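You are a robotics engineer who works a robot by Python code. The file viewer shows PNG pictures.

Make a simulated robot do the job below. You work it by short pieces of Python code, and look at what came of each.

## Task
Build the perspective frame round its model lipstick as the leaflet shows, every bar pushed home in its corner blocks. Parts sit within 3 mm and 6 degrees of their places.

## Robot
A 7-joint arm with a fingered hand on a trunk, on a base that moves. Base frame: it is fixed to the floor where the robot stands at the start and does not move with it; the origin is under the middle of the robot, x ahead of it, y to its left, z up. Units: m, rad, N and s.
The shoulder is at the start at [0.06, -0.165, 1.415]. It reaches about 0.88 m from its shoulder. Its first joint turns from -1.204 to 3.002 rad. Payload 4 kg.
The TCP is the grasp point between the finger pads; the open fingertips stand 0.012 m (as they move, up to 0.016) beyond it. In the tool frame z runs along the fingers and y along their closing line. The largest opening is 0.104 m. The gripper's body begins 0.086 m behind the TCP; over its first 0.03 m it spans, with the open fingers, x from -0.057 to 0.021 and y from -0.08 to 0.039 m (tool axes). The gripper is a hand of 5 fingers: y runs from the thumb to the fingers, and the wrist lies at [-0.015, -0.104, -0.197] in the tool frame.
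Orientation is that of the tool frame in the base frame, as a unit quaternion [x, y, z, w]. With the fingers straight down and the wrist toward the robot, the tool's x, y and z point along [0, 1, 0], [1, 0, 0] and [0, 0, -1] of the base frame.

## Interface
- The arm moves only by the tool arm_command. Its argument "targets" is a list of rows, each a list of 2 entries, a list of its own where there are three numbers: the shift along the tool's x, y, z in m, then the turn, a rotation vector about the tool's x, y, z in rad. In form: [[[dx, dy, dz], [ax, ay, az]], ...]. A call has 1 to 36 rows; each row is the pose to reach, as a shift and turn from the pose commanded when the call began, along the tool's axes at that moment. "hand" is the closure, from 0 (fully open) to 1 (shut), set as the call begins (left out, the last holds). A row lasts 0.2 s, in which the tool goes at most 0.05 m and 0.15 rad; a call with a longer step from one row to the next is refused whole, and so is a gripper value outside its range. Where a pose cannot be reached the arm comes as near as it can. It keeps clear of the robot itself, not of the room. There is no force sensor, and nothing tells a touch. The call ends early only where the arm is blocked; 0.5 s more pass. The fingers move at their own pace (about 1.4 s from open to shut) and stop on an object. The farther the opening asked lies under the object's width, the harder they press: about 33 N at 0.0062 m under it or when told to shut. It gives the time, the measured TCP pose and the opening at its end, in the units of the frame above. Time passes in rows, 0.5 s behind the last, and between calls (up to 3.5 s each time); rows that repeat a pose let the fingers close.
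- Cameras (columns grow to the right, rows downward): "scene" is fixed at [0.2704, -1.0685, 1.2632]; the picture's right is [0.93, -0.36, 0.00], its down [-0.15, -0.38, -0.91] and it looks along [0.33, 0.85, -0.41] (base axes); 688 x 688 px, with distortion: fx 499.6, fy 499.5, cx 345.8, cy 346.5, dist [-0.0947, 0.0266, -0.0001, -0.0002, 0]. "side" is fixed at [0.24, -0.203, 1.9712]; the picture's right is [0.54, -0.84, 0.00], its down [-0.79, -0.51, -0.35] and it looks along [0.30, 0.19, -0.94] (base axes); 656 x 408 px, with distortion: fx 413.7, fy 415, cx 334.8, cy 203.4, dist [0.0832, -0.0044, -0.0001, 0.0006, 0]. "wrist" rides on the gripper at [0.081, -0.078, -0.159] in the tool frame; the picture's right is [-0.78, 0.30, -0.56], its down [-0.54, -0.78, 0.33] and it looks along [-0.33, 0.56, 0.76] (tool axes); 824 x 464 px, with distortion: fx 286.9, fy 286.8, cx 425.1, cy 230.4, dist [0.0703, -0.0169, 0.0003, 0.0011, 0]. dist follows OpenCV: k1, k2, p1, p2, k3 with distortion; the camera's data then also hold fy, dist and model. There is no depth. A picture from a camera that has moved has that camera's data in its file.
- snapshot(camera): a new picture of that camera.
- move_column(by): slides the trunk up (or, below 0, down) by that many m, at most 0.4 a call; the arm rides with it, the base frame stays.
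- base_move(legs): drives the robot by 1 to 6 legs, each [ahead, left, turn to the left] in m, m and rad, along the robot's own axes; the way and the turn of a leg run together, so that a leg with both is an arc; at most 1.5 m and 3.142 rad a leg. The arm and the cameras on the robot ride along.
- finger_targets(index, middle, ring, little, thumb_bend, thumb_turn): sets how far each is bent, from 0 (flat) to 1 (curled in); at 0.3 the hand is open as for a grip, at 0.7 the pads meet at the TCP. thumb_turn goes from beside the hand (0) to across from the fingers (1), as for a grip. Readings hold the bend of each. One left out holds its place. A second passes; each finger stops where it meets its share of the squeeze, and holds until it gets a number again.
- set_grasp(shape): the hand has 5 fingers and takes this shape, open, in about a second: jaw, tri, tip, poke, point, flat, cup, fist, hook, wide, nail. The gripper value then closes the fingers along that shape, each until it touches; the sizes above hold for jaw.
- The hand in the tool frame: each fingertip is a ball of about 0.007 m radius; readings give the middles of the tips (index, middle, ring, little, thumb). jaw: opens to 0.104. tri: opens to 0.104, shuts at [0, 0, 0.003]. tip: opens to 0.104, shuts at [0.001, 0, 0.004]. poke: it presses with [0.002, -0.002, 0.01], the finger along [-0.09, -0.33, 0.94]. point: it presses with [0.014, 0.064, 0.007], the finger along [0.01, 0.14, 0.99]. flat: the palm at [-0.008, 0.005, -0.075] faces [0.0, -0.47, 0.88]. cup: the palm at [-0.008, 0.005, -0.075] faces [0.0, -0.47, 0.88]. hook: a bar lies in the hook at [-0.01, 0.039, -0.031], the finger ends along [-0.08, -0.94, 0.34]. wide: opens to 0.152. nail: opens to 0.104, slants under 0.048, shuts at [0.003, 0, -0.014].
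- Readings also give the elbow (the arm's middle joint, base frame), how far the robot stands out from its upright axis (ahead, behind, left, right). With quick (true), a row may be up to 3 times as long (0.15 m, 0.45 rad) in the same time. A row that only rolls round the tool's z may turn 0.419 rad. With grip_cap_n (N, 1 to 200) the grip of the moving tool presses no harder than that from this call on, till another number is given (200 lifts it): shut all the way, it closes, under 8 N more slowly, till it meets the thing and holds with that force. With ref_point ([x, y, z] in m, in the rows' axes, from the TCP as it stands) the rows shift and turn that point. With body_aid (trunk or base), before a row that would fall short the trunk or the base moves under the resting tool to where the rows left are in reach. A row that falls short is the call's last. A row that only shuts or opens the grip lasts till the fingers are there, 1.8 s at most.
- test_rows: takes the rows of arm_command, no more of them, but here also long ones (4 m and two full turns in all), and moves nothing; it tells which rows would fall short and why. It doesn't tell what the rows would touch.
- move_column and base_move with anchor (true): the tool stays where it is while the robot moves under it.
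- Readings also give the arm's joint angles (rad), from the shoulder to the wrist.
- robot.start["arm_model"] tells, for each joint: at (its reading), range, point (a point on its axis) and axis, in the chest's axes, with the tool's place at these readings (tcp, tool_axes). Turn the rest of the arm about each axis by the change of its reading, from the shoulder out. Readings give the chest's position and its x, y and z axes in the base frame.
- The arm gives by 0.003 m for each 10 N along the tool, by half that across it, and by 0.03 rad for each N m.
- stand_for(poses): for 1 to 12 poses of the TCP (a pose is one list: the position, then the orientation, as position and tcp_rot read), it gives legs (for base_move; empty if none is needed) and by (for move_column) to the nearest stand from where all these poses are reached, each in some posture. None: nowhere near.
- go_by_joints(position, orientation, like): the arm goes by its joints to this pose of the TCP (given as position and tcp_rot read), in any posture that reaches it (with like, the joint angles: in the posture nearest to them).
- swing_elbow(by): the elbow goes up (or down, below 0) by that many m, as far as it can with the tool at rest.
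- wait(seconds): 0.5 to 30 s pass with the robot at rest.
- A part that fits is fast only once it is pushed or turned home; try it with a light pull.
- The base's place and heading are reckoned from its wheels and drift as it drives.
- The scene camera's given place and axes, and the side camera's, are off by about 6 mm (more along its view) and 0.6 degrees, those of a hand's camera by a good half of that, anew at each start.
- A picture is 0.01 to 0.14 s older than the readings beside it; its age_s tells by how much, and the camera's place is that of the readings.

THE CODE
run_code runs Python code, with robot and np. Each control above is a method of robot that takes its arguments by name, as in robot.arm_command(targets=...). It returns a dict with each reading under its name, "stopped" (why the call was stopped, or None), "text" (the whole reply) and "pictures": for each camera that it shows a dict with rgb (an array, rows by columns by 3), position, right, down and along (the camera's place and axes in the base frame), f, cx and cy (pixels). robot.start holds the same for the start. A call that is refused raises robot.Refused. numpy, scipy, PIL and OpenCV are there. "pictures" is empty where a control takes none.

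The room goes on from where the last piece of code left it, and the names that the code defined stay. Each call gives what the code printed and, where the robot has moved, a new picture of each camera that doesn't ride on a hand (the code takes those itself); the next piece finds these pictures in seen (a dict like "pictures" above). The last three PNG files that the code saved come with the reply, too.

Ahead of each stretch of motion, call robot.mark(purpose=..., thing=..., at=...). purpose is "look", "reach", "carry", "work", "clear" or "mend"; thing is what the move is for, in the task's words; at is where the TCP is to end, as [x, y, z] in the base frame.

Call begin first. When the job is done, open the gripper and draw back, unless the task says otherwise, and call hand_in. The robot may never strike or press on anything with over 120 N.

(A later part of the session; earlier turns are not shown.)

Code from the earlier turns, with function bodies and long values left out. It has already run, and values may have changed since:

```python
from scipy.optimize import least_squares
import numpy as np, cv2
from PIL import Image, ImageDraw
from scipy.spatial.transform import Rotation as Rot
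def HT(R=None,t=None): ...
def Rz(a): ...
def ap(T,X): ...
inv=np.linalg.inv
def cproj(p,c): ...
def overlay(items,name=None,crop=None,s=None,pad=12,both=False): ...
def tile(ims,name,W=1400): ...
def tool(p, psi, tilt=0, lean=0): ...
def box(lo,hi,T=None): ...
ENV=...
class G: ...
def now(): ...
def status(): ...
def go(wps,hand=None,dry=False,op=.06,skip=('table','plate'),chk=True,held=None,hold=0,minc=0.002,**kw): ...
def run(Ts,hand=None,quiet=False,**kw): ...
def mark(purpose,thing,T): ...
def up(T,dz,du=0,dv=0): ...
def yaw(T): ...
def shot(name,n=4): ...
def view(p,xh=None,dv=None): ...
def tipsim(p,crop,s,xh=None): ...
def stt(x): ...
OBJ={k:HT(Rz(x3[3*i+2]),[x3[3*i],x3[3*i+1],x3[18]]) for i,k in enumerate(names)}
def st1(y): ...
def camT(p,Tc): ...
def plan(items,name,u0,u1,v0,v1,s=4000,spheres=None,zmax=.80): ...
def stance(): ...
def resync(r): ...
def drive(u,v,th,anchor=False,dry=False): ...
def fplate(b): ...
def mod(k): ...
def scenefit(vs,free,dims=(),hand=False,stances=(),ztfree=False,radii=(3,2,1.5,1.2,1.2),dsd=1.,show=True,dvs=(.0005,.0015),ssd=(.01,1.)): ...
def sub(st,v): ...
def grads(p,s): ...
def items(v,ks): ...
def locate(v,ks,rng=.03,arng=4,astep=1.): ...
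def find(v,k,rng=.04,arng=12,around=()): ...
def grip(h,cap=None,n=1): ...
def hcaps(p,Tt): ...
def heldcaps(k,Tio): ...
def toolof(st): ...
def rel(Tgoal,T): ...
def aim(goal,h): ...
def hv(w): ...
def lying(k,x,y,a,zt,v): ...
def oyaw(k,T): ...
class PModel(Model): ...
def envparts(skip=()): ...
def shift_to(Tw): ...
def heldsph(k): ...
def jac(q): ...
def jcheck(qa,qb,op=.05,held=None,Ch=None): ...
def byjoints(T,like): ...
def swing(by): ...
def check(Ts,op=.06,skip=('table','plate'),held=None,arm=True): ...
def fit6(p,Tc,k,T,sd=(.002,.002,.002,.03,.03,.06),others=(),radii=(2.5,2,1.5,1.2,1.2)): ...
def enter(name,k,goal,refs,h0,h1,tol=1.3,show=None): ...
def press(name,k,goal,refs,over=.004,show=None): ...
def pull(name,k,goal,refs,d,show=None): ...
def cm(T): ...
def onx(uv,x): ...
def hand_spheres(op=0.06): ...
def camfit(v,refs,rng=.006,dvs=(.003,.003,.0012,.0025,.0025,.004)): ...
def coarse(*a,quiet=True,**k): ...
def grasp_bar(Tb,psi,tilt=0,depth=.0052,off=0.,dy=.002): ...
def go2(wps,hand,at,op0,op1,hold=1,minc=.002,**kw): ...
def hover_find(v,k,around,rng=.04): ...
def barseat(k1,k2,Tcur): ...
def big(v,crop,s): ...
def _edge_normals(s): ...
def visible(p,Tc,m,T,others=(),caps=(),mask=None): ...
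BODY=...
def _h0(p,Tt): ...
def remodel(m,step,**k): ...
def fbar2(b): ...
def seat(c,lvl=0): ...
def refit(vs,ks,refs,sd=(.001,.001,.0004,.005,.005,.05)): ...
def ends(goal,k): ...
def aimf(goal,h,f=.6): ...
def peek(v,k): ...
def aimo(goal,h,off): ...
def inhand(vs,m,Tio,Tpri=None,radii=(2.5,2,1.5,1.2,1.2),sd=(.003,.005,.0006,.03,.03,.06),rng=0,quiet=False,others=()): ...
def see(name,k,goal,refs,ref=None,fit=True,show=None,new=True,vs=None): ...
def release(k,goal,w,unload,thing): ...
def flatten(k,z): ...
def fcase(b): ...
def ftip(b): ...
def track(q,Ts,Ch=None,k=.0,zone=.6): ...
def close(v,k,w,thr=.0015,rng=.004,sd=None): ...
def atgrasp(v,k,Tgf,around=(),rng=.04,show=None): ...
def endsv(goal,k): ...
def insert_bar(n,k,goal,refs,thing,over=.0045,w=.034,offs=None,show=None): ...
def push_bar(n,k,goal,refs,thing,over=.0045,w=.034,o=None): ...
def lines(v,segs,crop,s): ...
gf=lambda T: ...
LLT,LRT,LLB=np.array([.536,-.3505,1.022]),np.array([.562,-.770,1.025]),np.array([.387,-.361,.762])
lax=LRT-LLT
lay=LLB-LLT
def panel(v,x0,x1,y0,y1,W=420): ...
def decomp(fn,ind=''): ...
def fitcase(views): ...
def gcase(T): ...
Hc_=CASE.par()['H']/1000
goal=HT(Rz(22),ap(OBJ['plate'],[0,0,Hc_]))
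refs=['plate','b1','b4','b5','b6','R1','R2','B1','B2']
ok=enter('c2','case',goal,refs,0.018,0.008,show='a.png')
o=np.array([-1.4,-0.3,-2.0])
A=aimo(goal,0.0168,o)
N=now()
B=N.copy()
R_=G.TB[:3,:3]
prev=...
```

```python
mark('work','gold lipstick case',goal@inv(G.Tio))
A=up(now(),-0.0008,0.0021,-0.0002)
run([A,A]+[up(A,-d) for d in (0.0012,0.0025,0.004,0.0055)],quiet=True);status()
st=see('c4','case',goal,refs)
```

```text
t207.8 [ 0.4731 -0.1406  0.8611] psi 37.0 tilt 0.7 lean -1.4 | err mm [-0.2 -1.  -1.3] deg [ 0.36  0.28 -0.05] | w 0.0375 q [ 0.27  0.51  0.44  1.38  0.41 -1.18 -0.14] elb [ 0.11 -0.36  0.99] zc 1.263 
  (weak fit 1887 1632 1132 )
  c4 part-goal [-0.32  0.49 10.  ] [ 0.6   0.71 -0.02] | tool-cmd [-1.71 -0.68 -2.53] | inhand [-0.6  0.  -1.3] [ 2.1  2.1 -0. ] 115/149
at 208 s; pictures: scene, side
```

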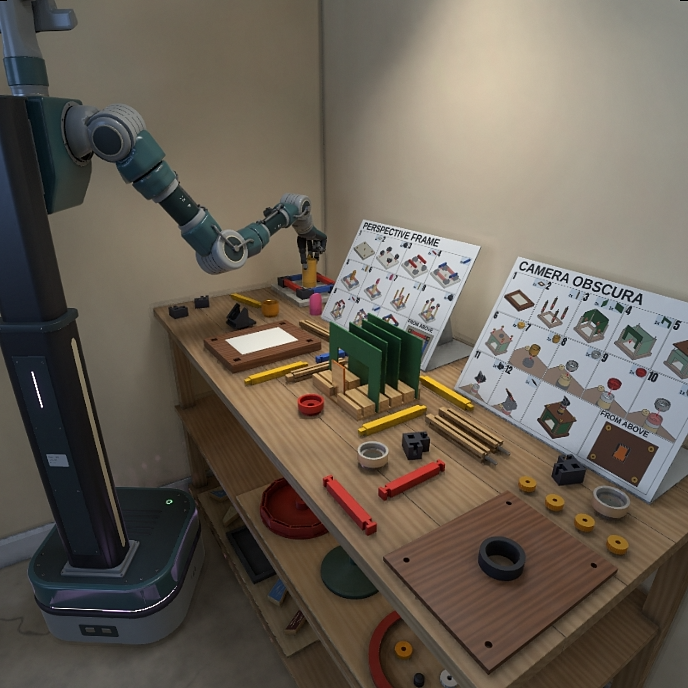

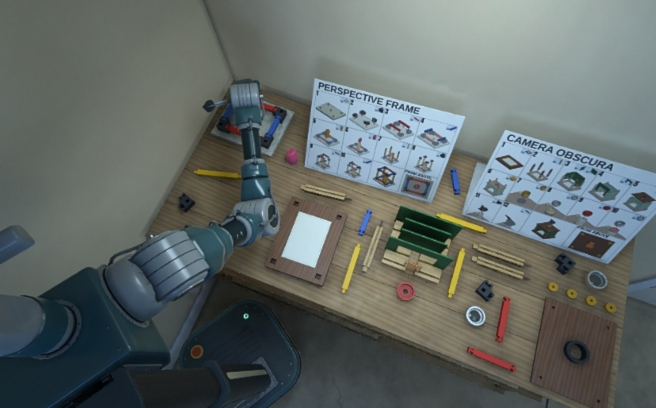

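```python
press('c5','case',goal,refs,over=0.004,show='a.png');status()
```

```text
(weak fit 1855 1618 1107 )
  c5 part-goal [ 0.59  0.69 -2.22] [0.46 1.87 0.05] | tool-cmd [-2.67  0.03  0.87] | inhand [-2.8  2.5  0.5] [ 3.3  2.6 -0.1] 91/145
t209.7 [ 0.4706 -0.1401  0.8515] psi 37.0 tilt 0.8 lean -1.5 | err mm [-2.7 -0.5  3.1] deg [ 0.4   0.12 -0.05] | w 0.0382 q [ 0.26  0.5   0.44  1.36  0.41 -1.15 -0.15] elb [ 0.11 -0.36  0.99] zc 1.265
at 210 s; pictures: scene, side, a.png
```

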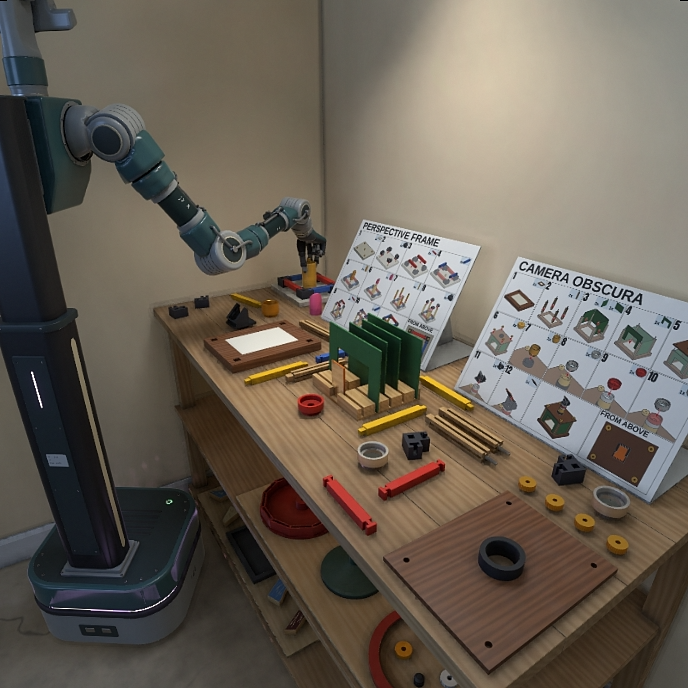

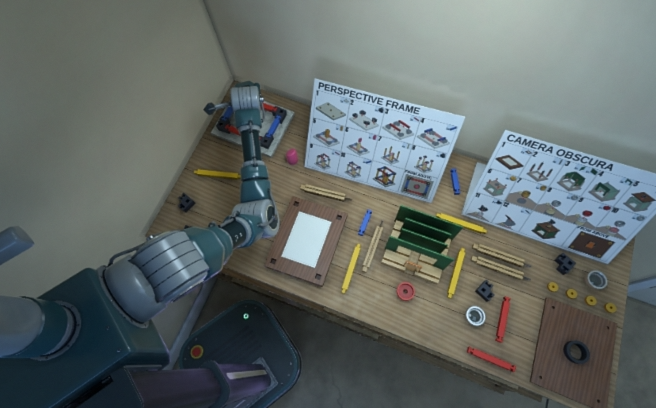

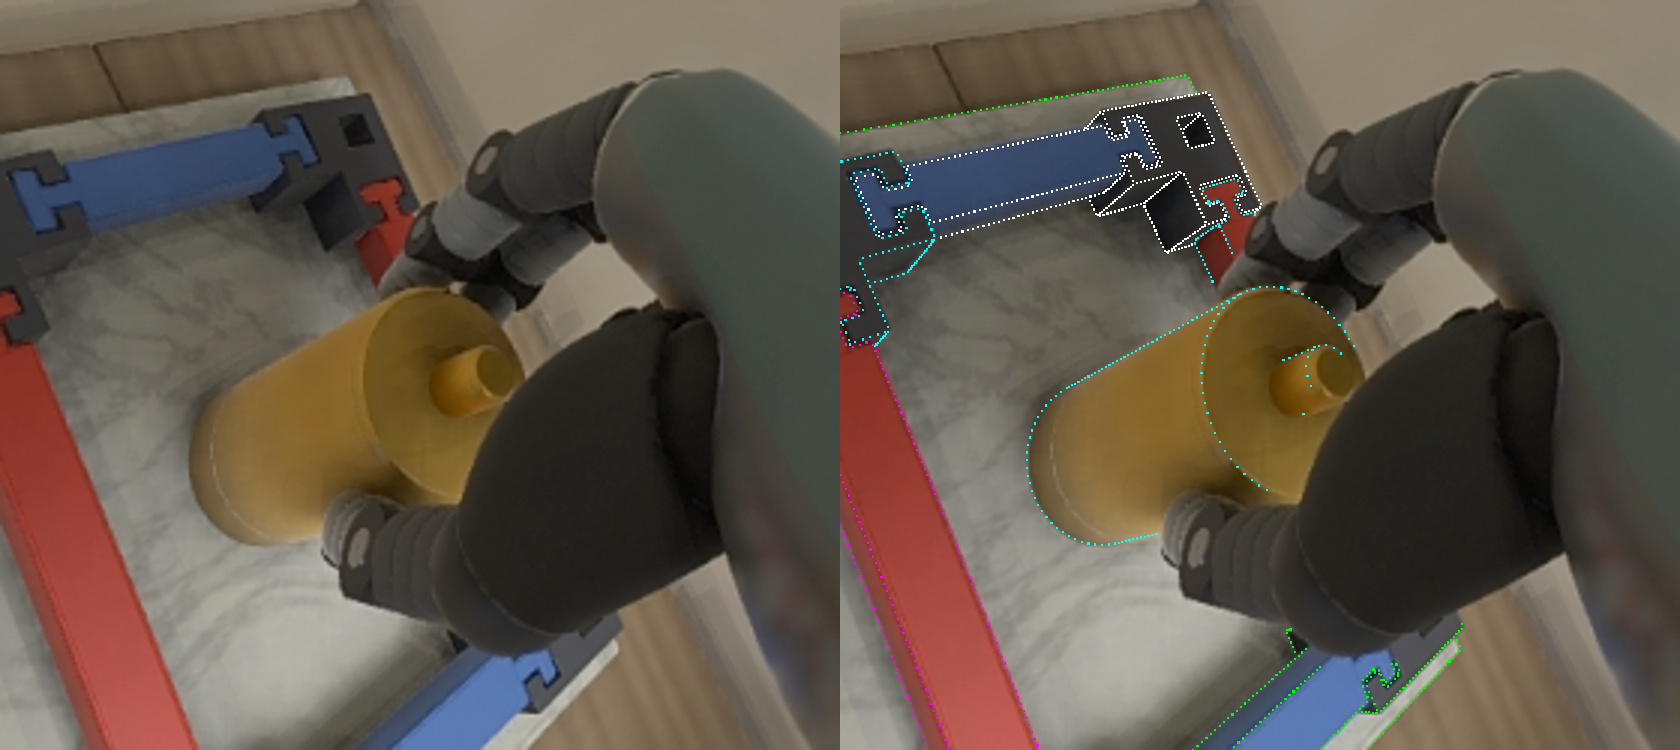

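```python
ims=[]
tp=np.array([0.39,-0.317,0.79])
for k,p in G.pics.items():
    Tc_=view(p)[1];Xc=ap(inv(Tc_),tp)
    if Xc[2]<0.05: continue
    uv=cproj(p,Xc[None])[0]
    if 15<uv[0]<809 and 15<uv[1]<449 and not BODY[int(uv[1]),int(uv[0])]:
        r=int(286*0.04/Xc[2]*1.2);crop=(int(uv[0]-r),int(uv[1]-r),int(uv[0]+r),int(uv[1]+r))
        im=Image.fromarray((255*(p['rgb']/255.)**0.7).astype('uint8')).crop(crop).resize((270,270),Image.BICUBIC);ImageDraw.Draw(im).text((3,3),k+' %.2f'%Xc[2],fill=(255,255,255));ims.append((k,im,Xc[2]))
print([(k,round(z,2)) for k,_,z in ims])
tile([i for k,i,z in ims][:20],'a.png')
tile([panel('h10',.5,.75,.36,.68,620),panel('h10',.75,1,.36,.68,620),panel('h10',.25,.5,.67,.99,620),panel('h10',.5,.75,.67,.99,620)],'b.png')
```

```text
[('W0', np.float64(0.58)), ('h2', np.float64(0.46)), ('h3', np.float64(0.46)), ('g2', np.float64(0.4)), ('g2c', np.float64(0.4)), ('p1h', np.float64(0.27)), ('g3', np.float64(0.38)), ('g3c', np.float64(0.38)), ('q0', np.float64(0.36)), ('g5', np.float64(0.39)), ('g5c', np.float64(0.38)), ('g6', np.float64(0.33)), ('g6c', np.float64(0.33)), ('u1', np.float64(0.28)), ('u2a0', np.float64(0.28)), ('u2b', np.float64(0.27)), ('u2c', np.float64(0.26))]
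at 210 s; pictures: a.png, b.png
```

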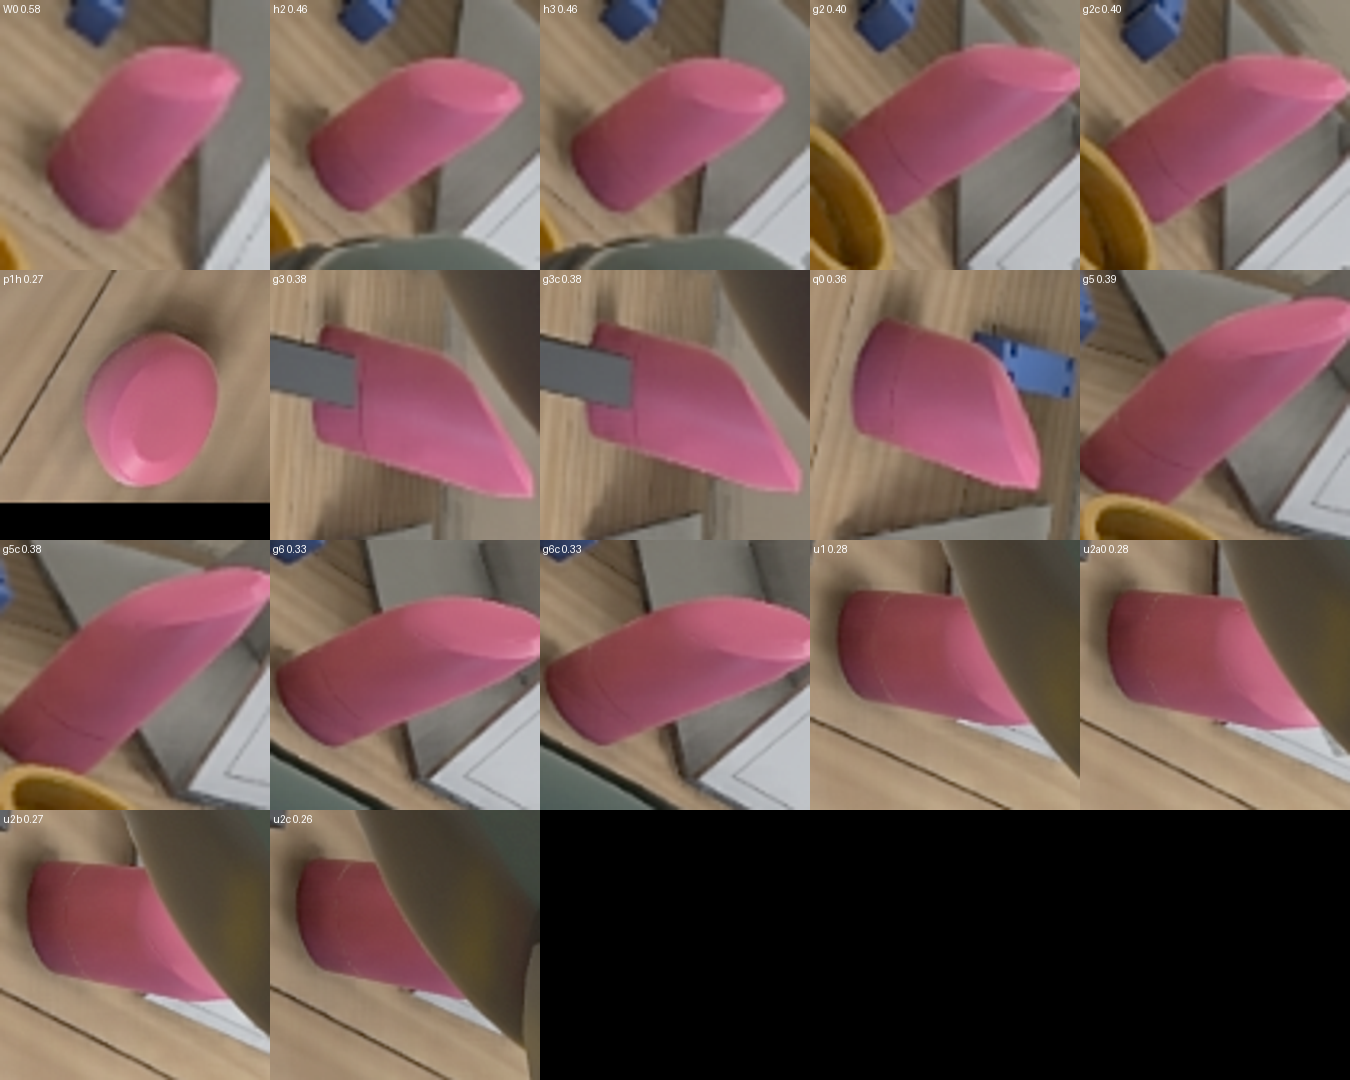

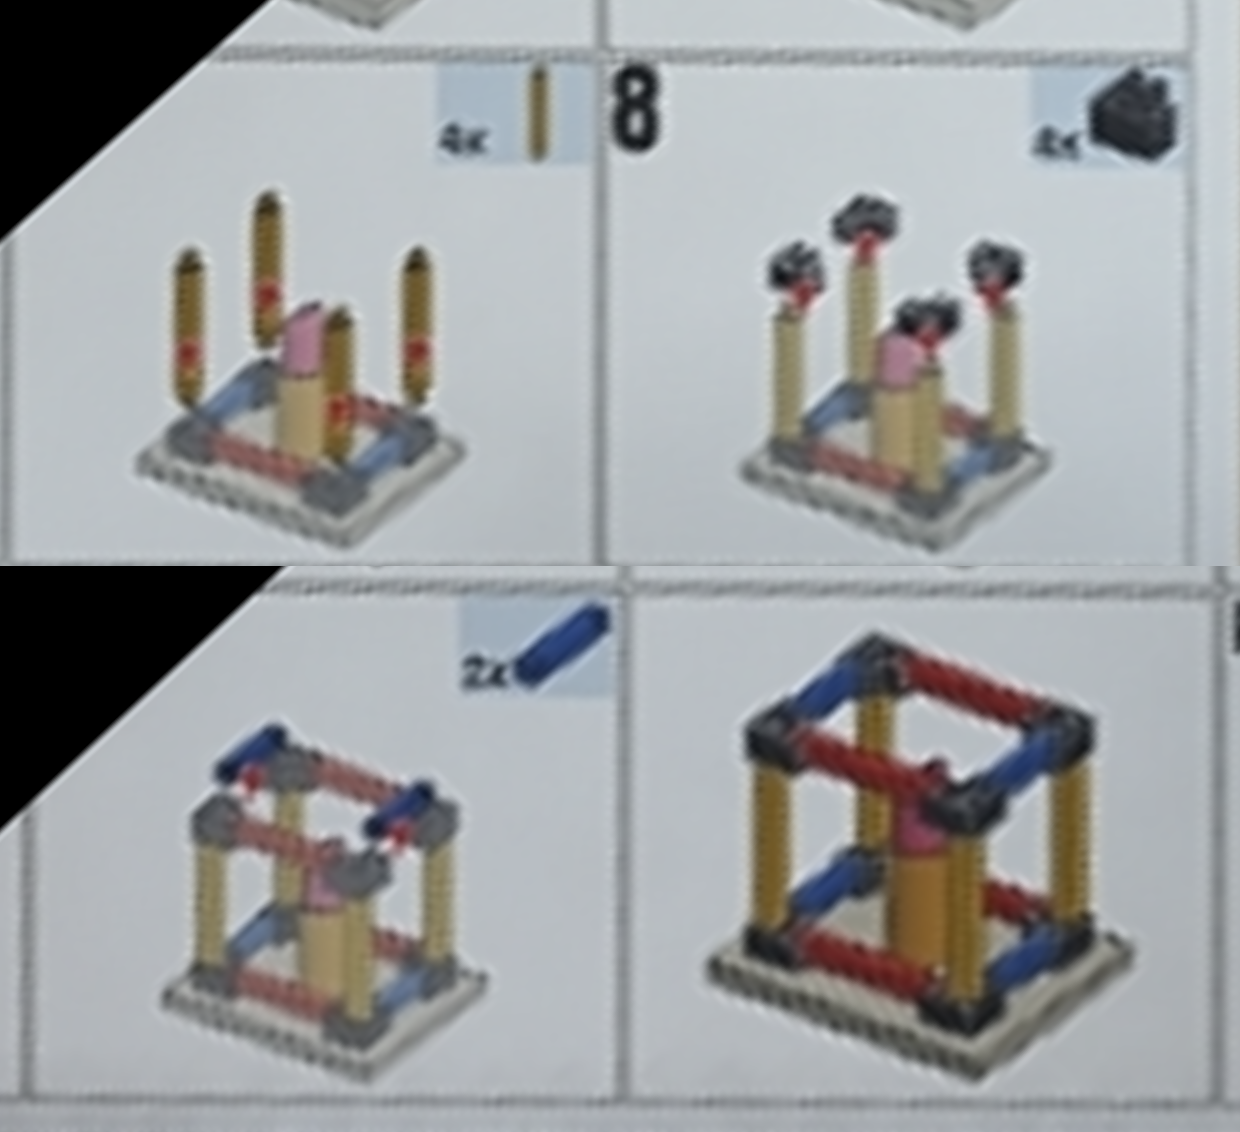

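```python
import cv2
from scipy.spatial import ConvexHull
def tipverts(R,z0,s,b=2.5,n=48):
    a=np.arange(n)*2*np.pi/n;c_,s_=np.cos(a),np.sin(a)
    return np.r_[np.c_[R*c_,R*s_,0*a],np.c_[R*c_,R*s_,z0+s*R*c_-b*1.6],np.c_[(R-b)*c_,(R-b)*s_,z0+s*(R-b)*c_]]
def pinkcont(p,uv,r):
    x0,y0=int(max(0,uv[0]-r)),int(max(0,uv[1]-r));im=p['rgb'][y0:int(uv[1]+r),x0:int(uv[0]+r)].astype(np.float32)
    im=cv2.resize(im,None,fx=4,fy=4,interpolation=cv2.INTER_CUBIC);R_,G_,B_=im[...,0],im[...,1],im[...,2]
    sc=(R_+B_-2*G_)/(R_+G_+B_+10)*(R_>B_)
    hi=np.percentile(sc[sc>0.1],50);m=(sc>hi*0.5).astype('uint8')
    cs=cv2.findContours(m,cv2.RETR_EXTERNAL,cv2.CHAIN_APPROX_NONE)[0];c_=max(cs,key=cv2.contourArea)[:,0][::4]
    return (c_+0.5)/4-0.5+[x0,y0]
obs=[]
for k in ['W0','h2','h3','p1h','q0','g6','g6c','g5','u2a0']:
    p=G.pics[k];Tc_=view(p)[1];Xc=ap(inv(Tc_),tp);uv=cproj(p,Xc[None])[0]
    obs.append((k,p,Tc_,pinkcont(p,uv,286*0.07/Xc[2])))
def tres(x,each=False):
    V=tipverts(*x[3:7])/1000;T=HT(Rz(x[2]),[x[0]/1000,x[1]/1000,G.zt]);o=[]
    for i,(k,p,Tc_,c_) in enumerate(obs):
        U=cproj(p,ap(inv(Tc_)@T,V))+x[7+2*i:9+2*i];E=ConvexHull(U).equations
        o.append((c_@E[:,:2].T+E[:,2]).max(1))
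    if each: return o
    return np.r_[np.concatenate(o),x[7:]*1.5,(x[6]-2.5)*2]
x=np.r_[390,-317,-50,16,50,1,2.5,np.zeros(2*len(obs))]
r_=least_squares(tres,x,loss='cauchy',f_scale=0.6);x=r_.x;print(np.round(x,2));print([(o[0],round(float(np.median(abs(e))),2)) for o,e in zip(obs,tres(x,True))])
xt=x.copy()
ims=[]
for i,(k,p,Tc_,c_) in enumerate(obs):
    V=tipverts(*x[3:7])/1000;T=HT(Rz(x[2]),[x[0]/1000,x[1]/1000,G.zt]);U=cproj(p,ap(inv(Tc_)@T,V))+x[7+2*i:9+2*i]
    c0=U.mean(0);r=int(np.ptp(U,axis=0).max()*0.65);cr=(int(c0[0]-r),int(c0[1]-r),int(c0[0]-r)+2*r,int(c0[1]-r)+2*r);s=420/(2*r)
    im=Image.fromarray((255*(p['rgb']/255.)**0.7).astype('uint8')).crop(cr).resize((420,420),Image.BICUBIC);d=ImageDraw.Draw(im)
    for a in (U-cr[:2]+0.5)*s: d.rectangle([a[0]-.6,a[1]-.6,a[0]+.6,a[1]+.6],fill=(0,255,0))
    ims.append(im)
tile(ims,'a.png')
```

```text
[ 393.73 -313.48 -101.35   17.24   55.72    0.71    3.86    0.92   -0.72    0.8     0.1    -0.27   -0.4    -0.      1.67   -0.46    1.09    0.72   -0.15
    0.66   -0.78    0.13   -0.89   -0.48   -2.02]
[('W0', 0.18), ('h2', 0.21), ('h3', 0.21), ('p1h', 0.29), ('q0', 0.22), ('g6', 0.17), ('g6c', 0.18), ('g5', 0.22), ('u2a0', 0.26)]
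at 210 s; pictures: a.png
```

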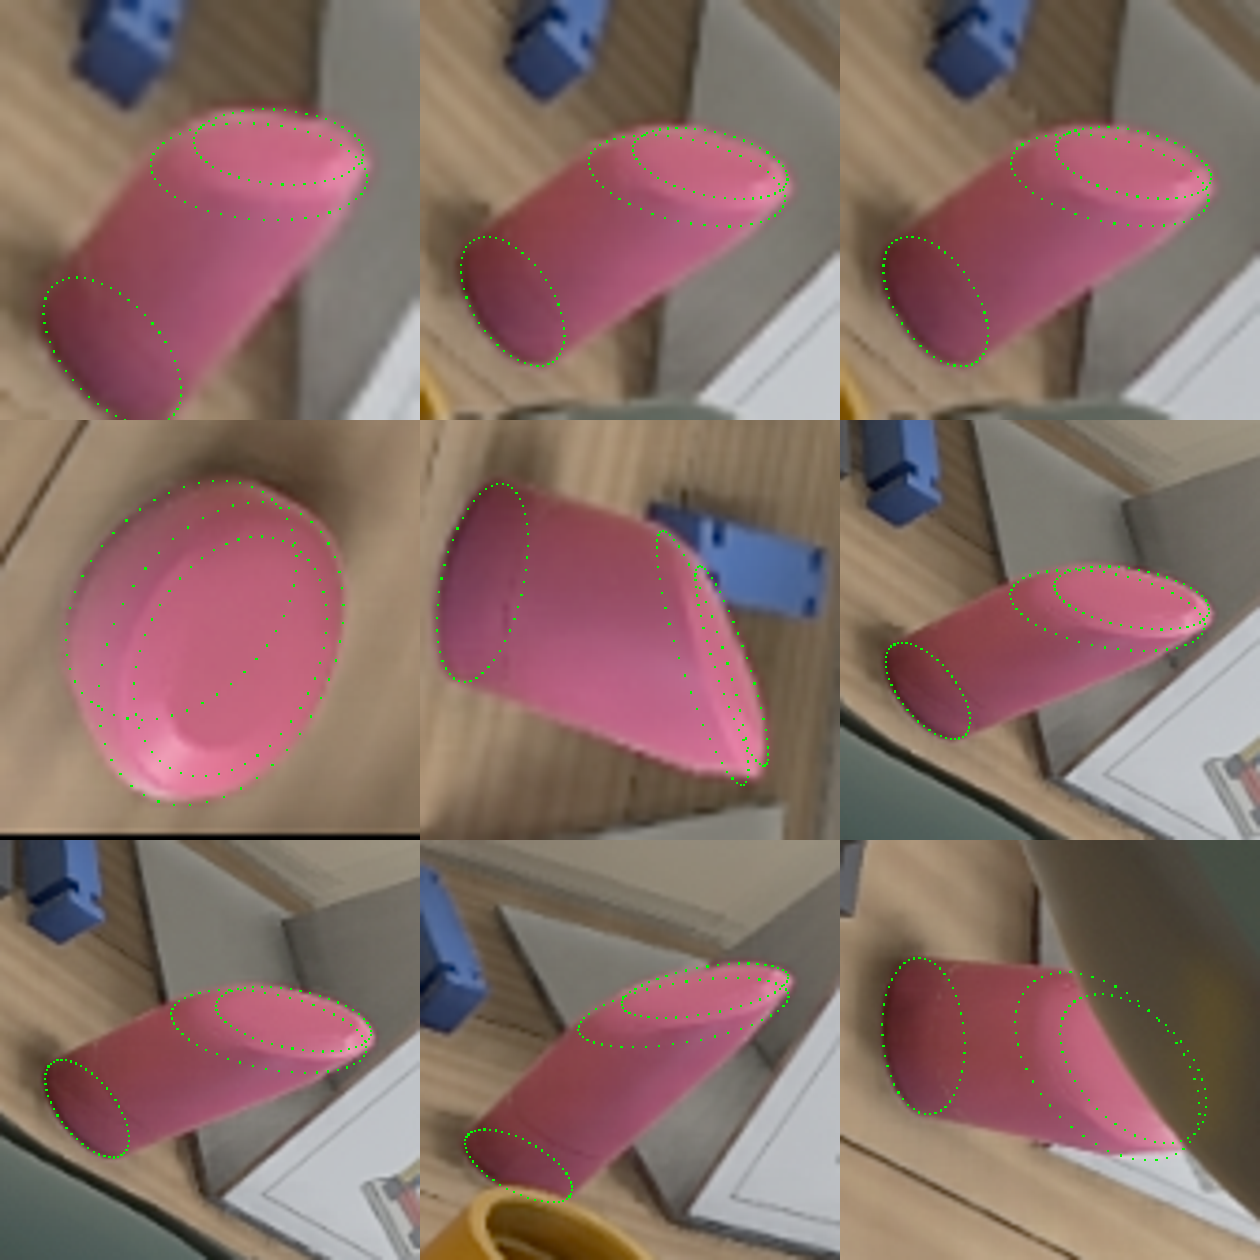

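```python
def best(x,y,n=4):
    P=LLT+lax*x+lay*y;o=[]
    for k,p in G.pics.items():
        Tc_=view(p)[1];X=ap(inv(Tc_),np.array([P,P+lax*0.01,P+lay*0.01]))
        if X[0,2]<0.05 or (X[0,0]**2+X[0,1]**2)>3.2*X[0,2]**2: continue
        uv=cproj(p,X)
        if 6<uv[0,0]<818 and 6<uv[0,1]<458 and not BODY[int(uv[0,1]),int(uv[0,0])]:
            o.append((float(np.linalg.svd(uv[1:]-uv[0])[1].min()),k))
    return sorted(o)[::-1][:n]
for nm,(x,y) in dict(s6=(.37,.52),s7=(.62,.55),top=(.86,.85)).items(): print(nm,best(x,y,8))
ims=[panel(k,.30,.45,.42,.66,340) for _,k in best(.37,.52,8)]
tile(ims,'a.png')
tile([panel(k,.73,.99,.70,.99,460) for _,k in best(.86,.85,6)],'b.png')
```

```text
s6 [(2.2937779889042162, 'h6'), (2.2715292723353566, 'g2c'), (2.2650494658501543, 'g2'), (1.9871389243130908, 'h3'), (1.9826171749178867, 'h2'), (1.6312144536700857, 'W0'), (1.0341163048249467, 'g8c'), (1.0242071889577038, 'g8')]
s7 [(2.4102326434854704, 'h10'), (1.9223132003104682, 'g2c'), (1.9180404807976326, 'g2'), (1.6960537903714603, 'h3'), (1.69357412193926, 'h2'), (1.4226636593947284, 'W0'), (0.23632728860911817, 'h8')]
top [(2.309412478777964, 'g10c'), (2.301890587613475, 'g10'), (1.9837945453374548, 'h10'), (1.508607560138454, 'g2c'), (1.506538897688777, 'g2'), (1.1359295829520513, 'W0'), (0.3045295957997817, 'g8c'), (0.3019244552672313, 'g8')]
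at 210 s; pictures: a.png, b.png
```

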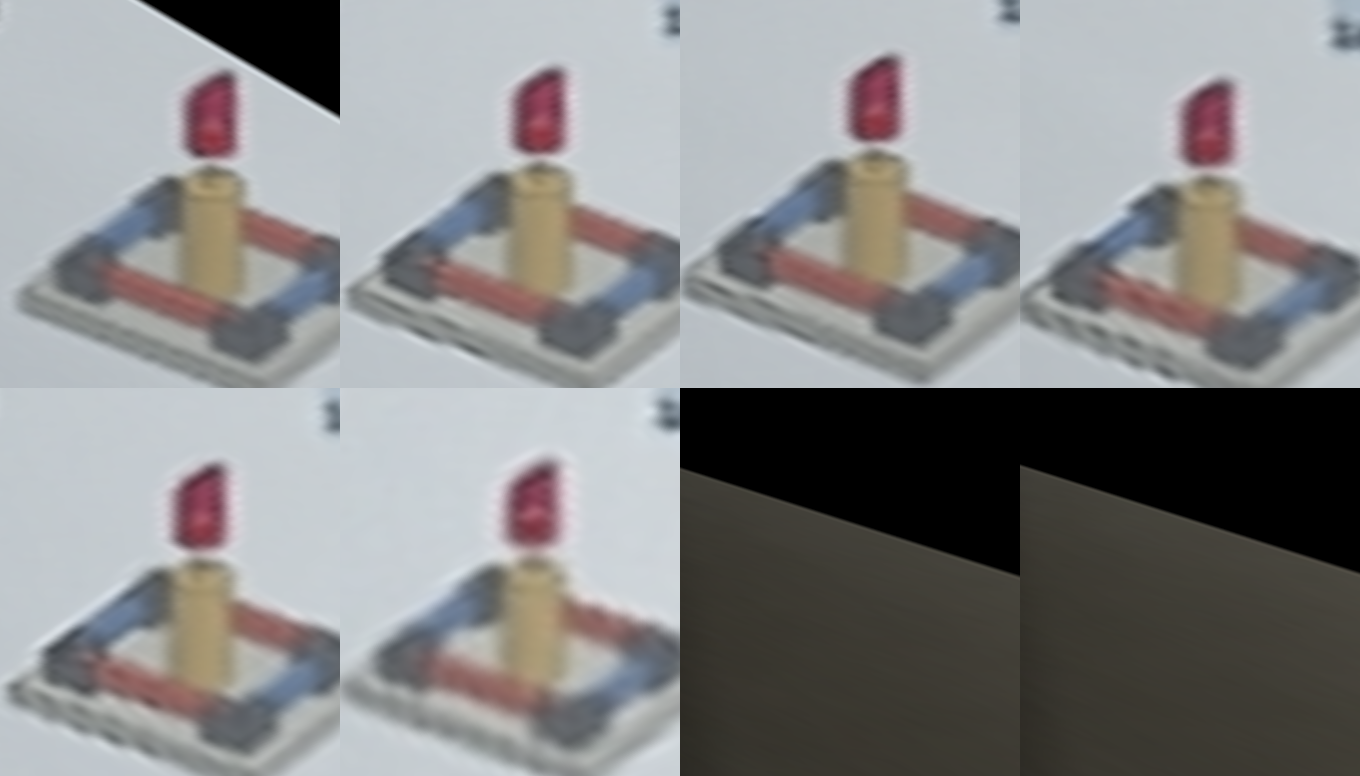

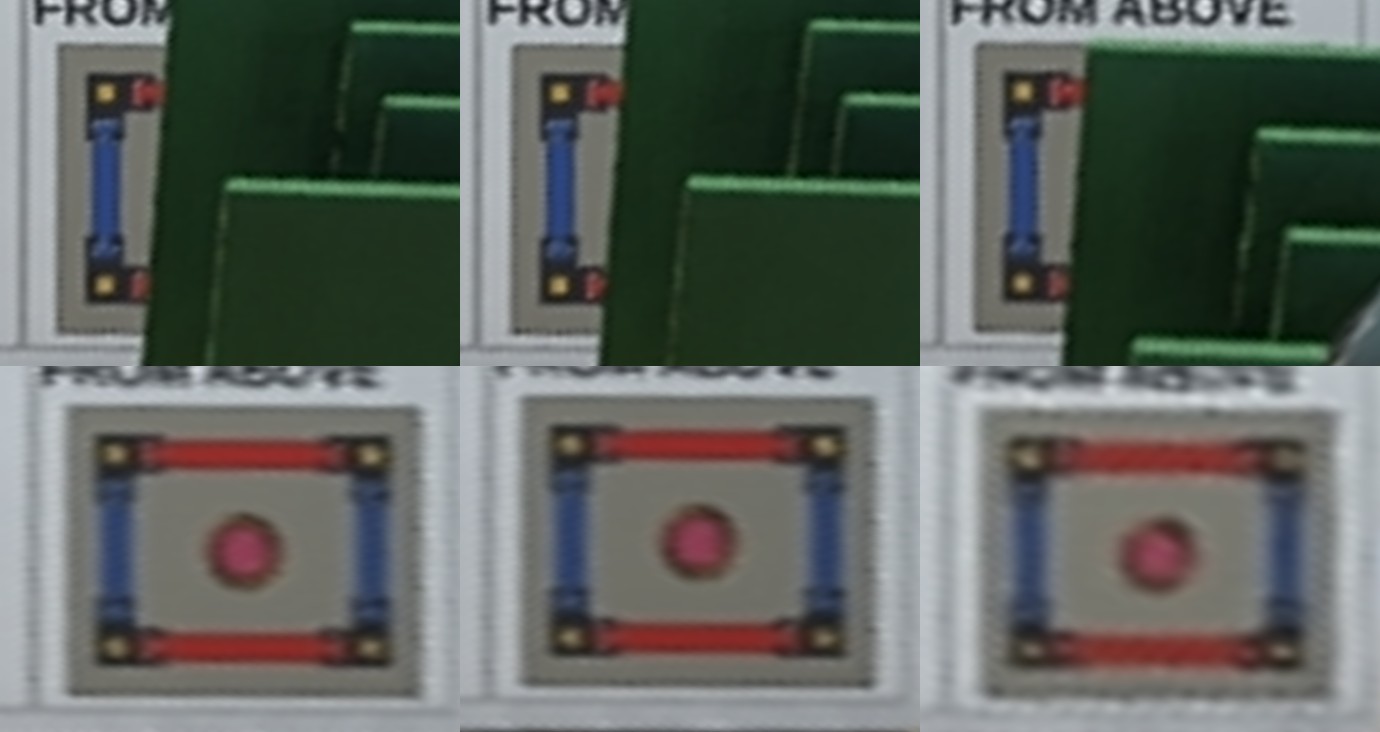

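```python
P6=[np.asarray(panel(k,.27,.49,.40,.68,880)).astype(float) for k in ('g2','g2c','h2','h3')]
im=Image.fromarray(P6[0].astype('uint8'));d=ImageDraw.Draw(im)
for i in range(0,900,50):
    d.line([i,0,i,8],fill=0);d.text((i+2,8),str(i),fill=0);d.line([0,i,8,i],fill=0);d.text((9,i),str(i),fill=0)
im.save('a.png');print(im.size,np.linalg.norm(lax),np.linalg.norm(lay))
```

```text
(880, 800) 0.4203156551926184 0.29985204684977557
at 210 s; pictures: a.png
```

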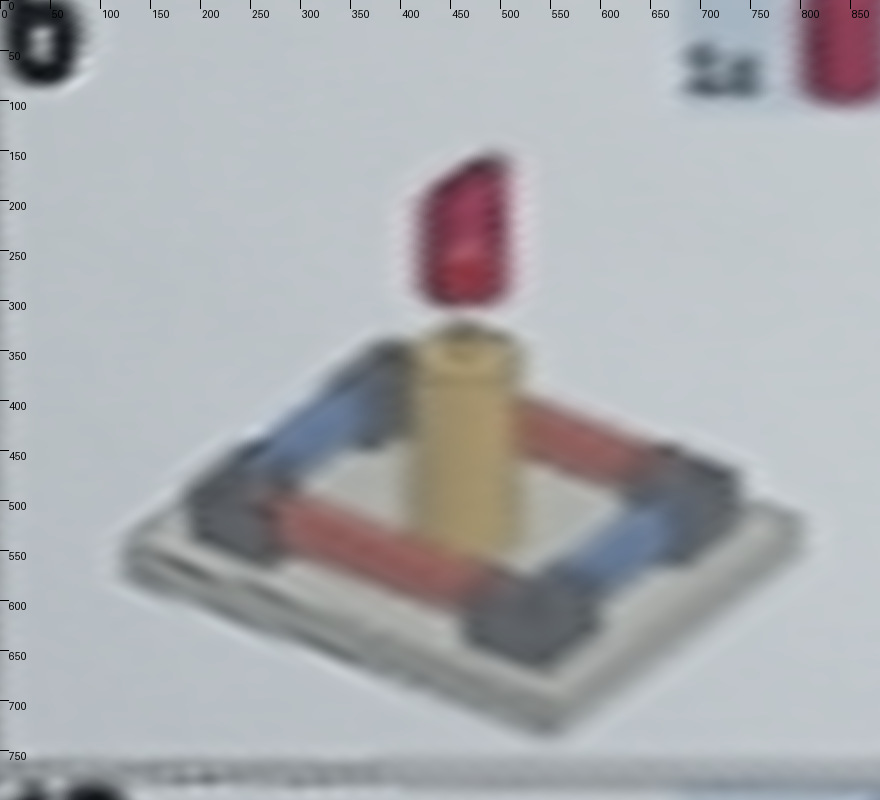

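```python
class Conv:
    def __init__(s,par,step=1.5):
        s.names=['one'];s.v=np.array([1.0]);s.step=step;s.boxes=np.zeros((0,2,3));s.cyl=[];s.setp(par)
    def setp(s,par):
        s.p=np.array(par,float);V=tipverts(*par,n=64);s.V=V/1000;H=ConvexHull(s.V);s.E=H.equations
        ed=[]
        for i,sm in enumerate(H.simplices):
            for j in range(3):
                n=H.neighbors[i,j]
                if n>i: e=np.delete(sm,j);ed.append((e[0],e[1],i,n))
        s.ed=np.array(ed)
    def par(s): return s.p
    def samples(s,c):
        f=s.E[:,:3]@c+s.E[:,3]>0;e=s.ed[f[s.ed[:,2]]!=f[s.ed[:,3]]];S=[];D=[]
        for a,b in e[:,:2]:
            d=s.V[b]-s.V[a];L=np.linalg.norm(d);m=max(1,int(L*1000/s.step))
            for t in (np.arange(m)+.5)/m: S.append(s.V[a]+t*d);D.append(d/L)
        return np.array(S)[:,:,None],np.array(D)
    def hides(s,X,c,grow=0.0):
        d=c-X;a=X@s.E[:,:3].T+s.E[:,3]+1e-4-grow;b=d@s.E[:,:3].T
        t=-a/np.where(abs(b)<1e-12,1e-12,b)
        return np.minimum(np.where(b>0,t,9).min(1),1)-np.maximum(np.where(b<=0,t,-9).max(1),0)>1e-6
TIP=Conv(xt[3:7]);OBJ['tip']=HT(Rz(xt[2]),[xt[0]/1000,xt[1]/1000,G.zt])
release('case',goal,0.060,0.003,'gold lipstick case')
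ENV['case']=box((-.02,-.02,-Hc_),(.02,.02,0.001),goal);ENV['casepeg']=box((-.006,-.006,0),(.006,.006,0.015),goal)
def gtip(T): return tool(T[:3,3]+[0,0,0.031],yaw(T)+171)@HT(None,[0,0.0012,0])
G.off0=np.array([-0.0015,-0.001,-0.002])
Hv=up(gtip(OBJ['tip']),0.062);N=now();envparts()
mark('reach','pink lipstick tip',Hv)
go([(up(N,0.058),0.025,0.7),(tool([0.41,-0.275,0.905],63),0.04,1),(cm(Hv),0,0.7)],op=0.06,hold=1)
p=shot('h11');Image.fromarray(p['rgb']).resize((1648,928),Image.BICUBIC).save('c.png')
```

```text
rows 10 hand [('case', 0.006), ('casepeg', 0.02), ('tip', 0.024)] arm [('leaf1', 0.104)] marg 0.57 D 0.49..0.533 q2max 0.62 q6max -1.19 qend [-0.2  0.6  0.8  1.5  1.1 -1.4 -0.9]
t213.1 [ 0.3931 -0.3115  0.8554] psi 69.6 tilt 0.1 lean -0.2 | err mm [-2.5 -0.2  0.6] deg [ 0.19 -0.18 -0.09] | w 0.0599 q [-0.2   0.59  0.84  1.53  1.06 -1.41 -0.91] elb [ 0.06 -0.49  0.99] zc 1.264
at 213 s; pictures: scene, side, c.png
```

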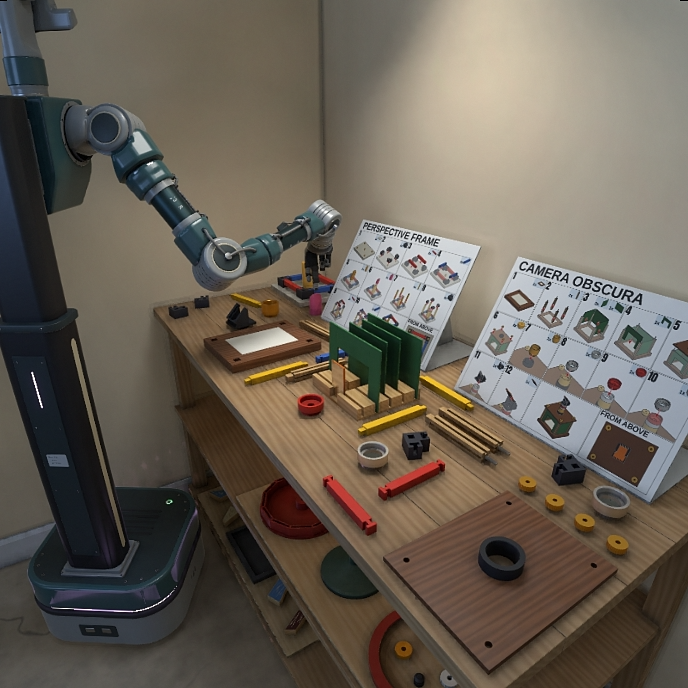

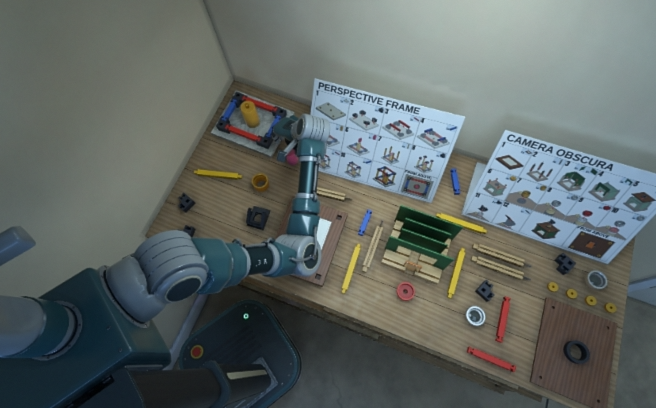

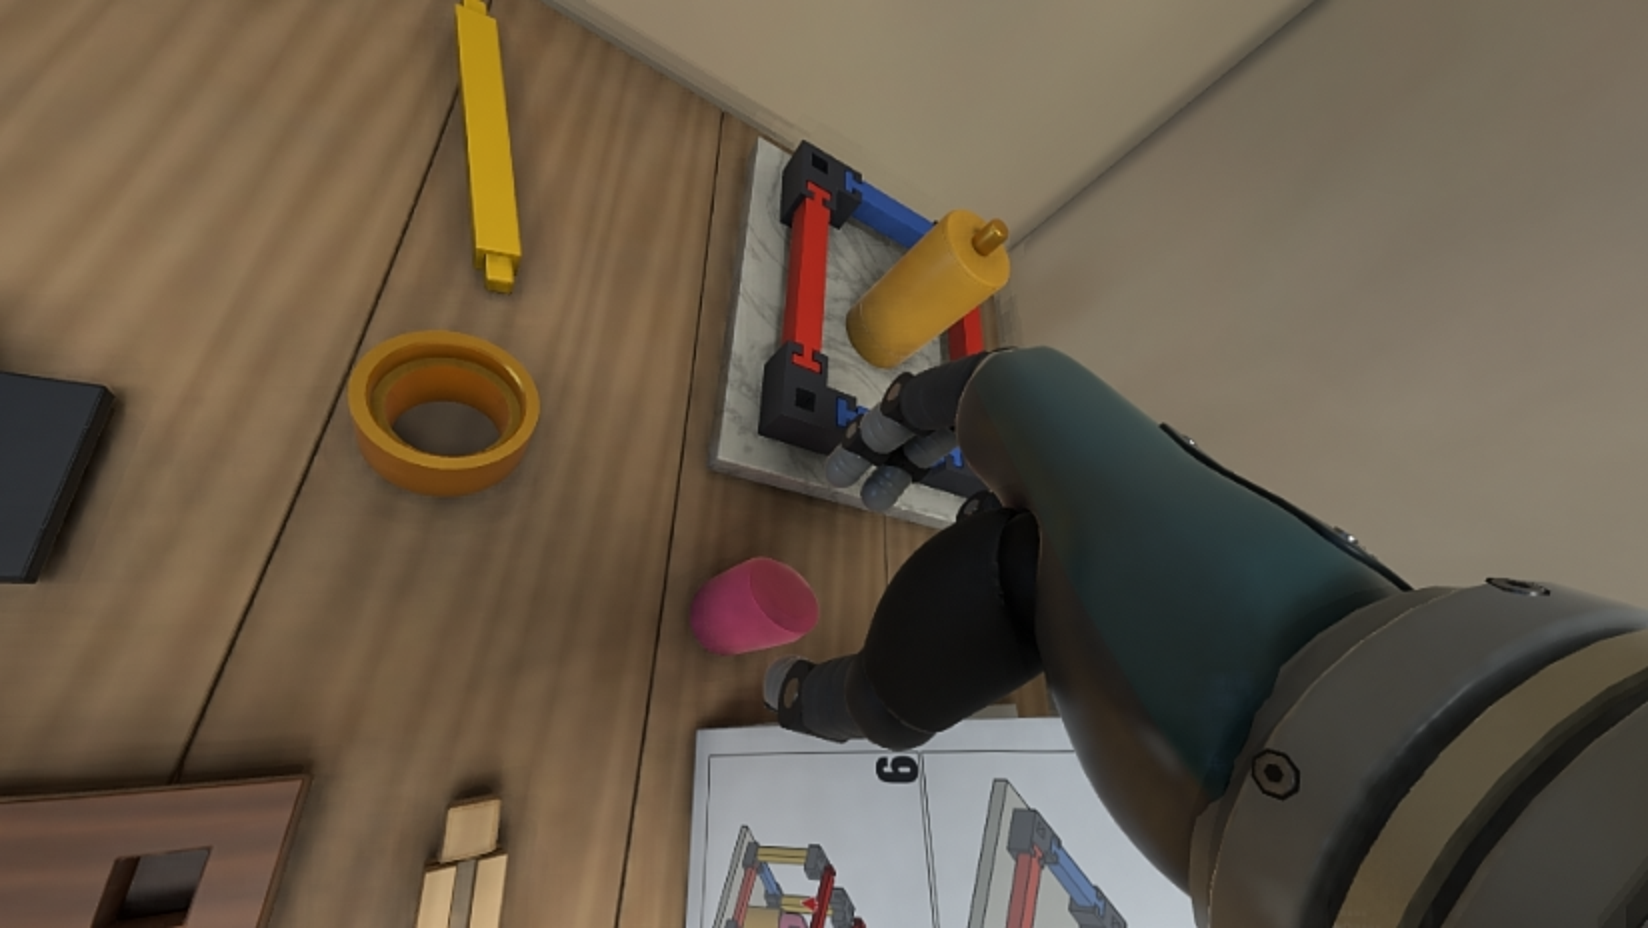

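```python
p=G.pics['h11'];st=camfit('h11',['plate','b1','b4','R2','B1','Y1']);Tc=st[0]['Tc'];Tt=toolof(st);print(rel(now(),Tt),G.info)
Tcs,it=fit6(p,Tc,'case',OBJ['case'],sd=(0.001,0.001,0.002,0.03,0.03,0.001))
a=overlay(it,None,s=6,both=True)
b=overlay([dict(p=p,Tc=Tc,m=TIP,T=OBJ['tip'])],None,s=8,both=True)
tile([a,b],'a.png')
```

```text
(array([-3.  , -0.27, -0.8 ]), array([ 0.1 ,  0.21, -0.19])) {'n': 1416, 'N': 1819, 'inl': 1146, 'med': 0.221, 'sd': array([0.0002, 0.0001, 0.0002, 0.0008, 0.001 , 0.0005])}
  fit6 case [-0.08 -0.46  1.19] [-0.61  0.83  0.  ] sd [0.5  0.28 0.34] 195 170
at 213 s; pictures: a.png
```

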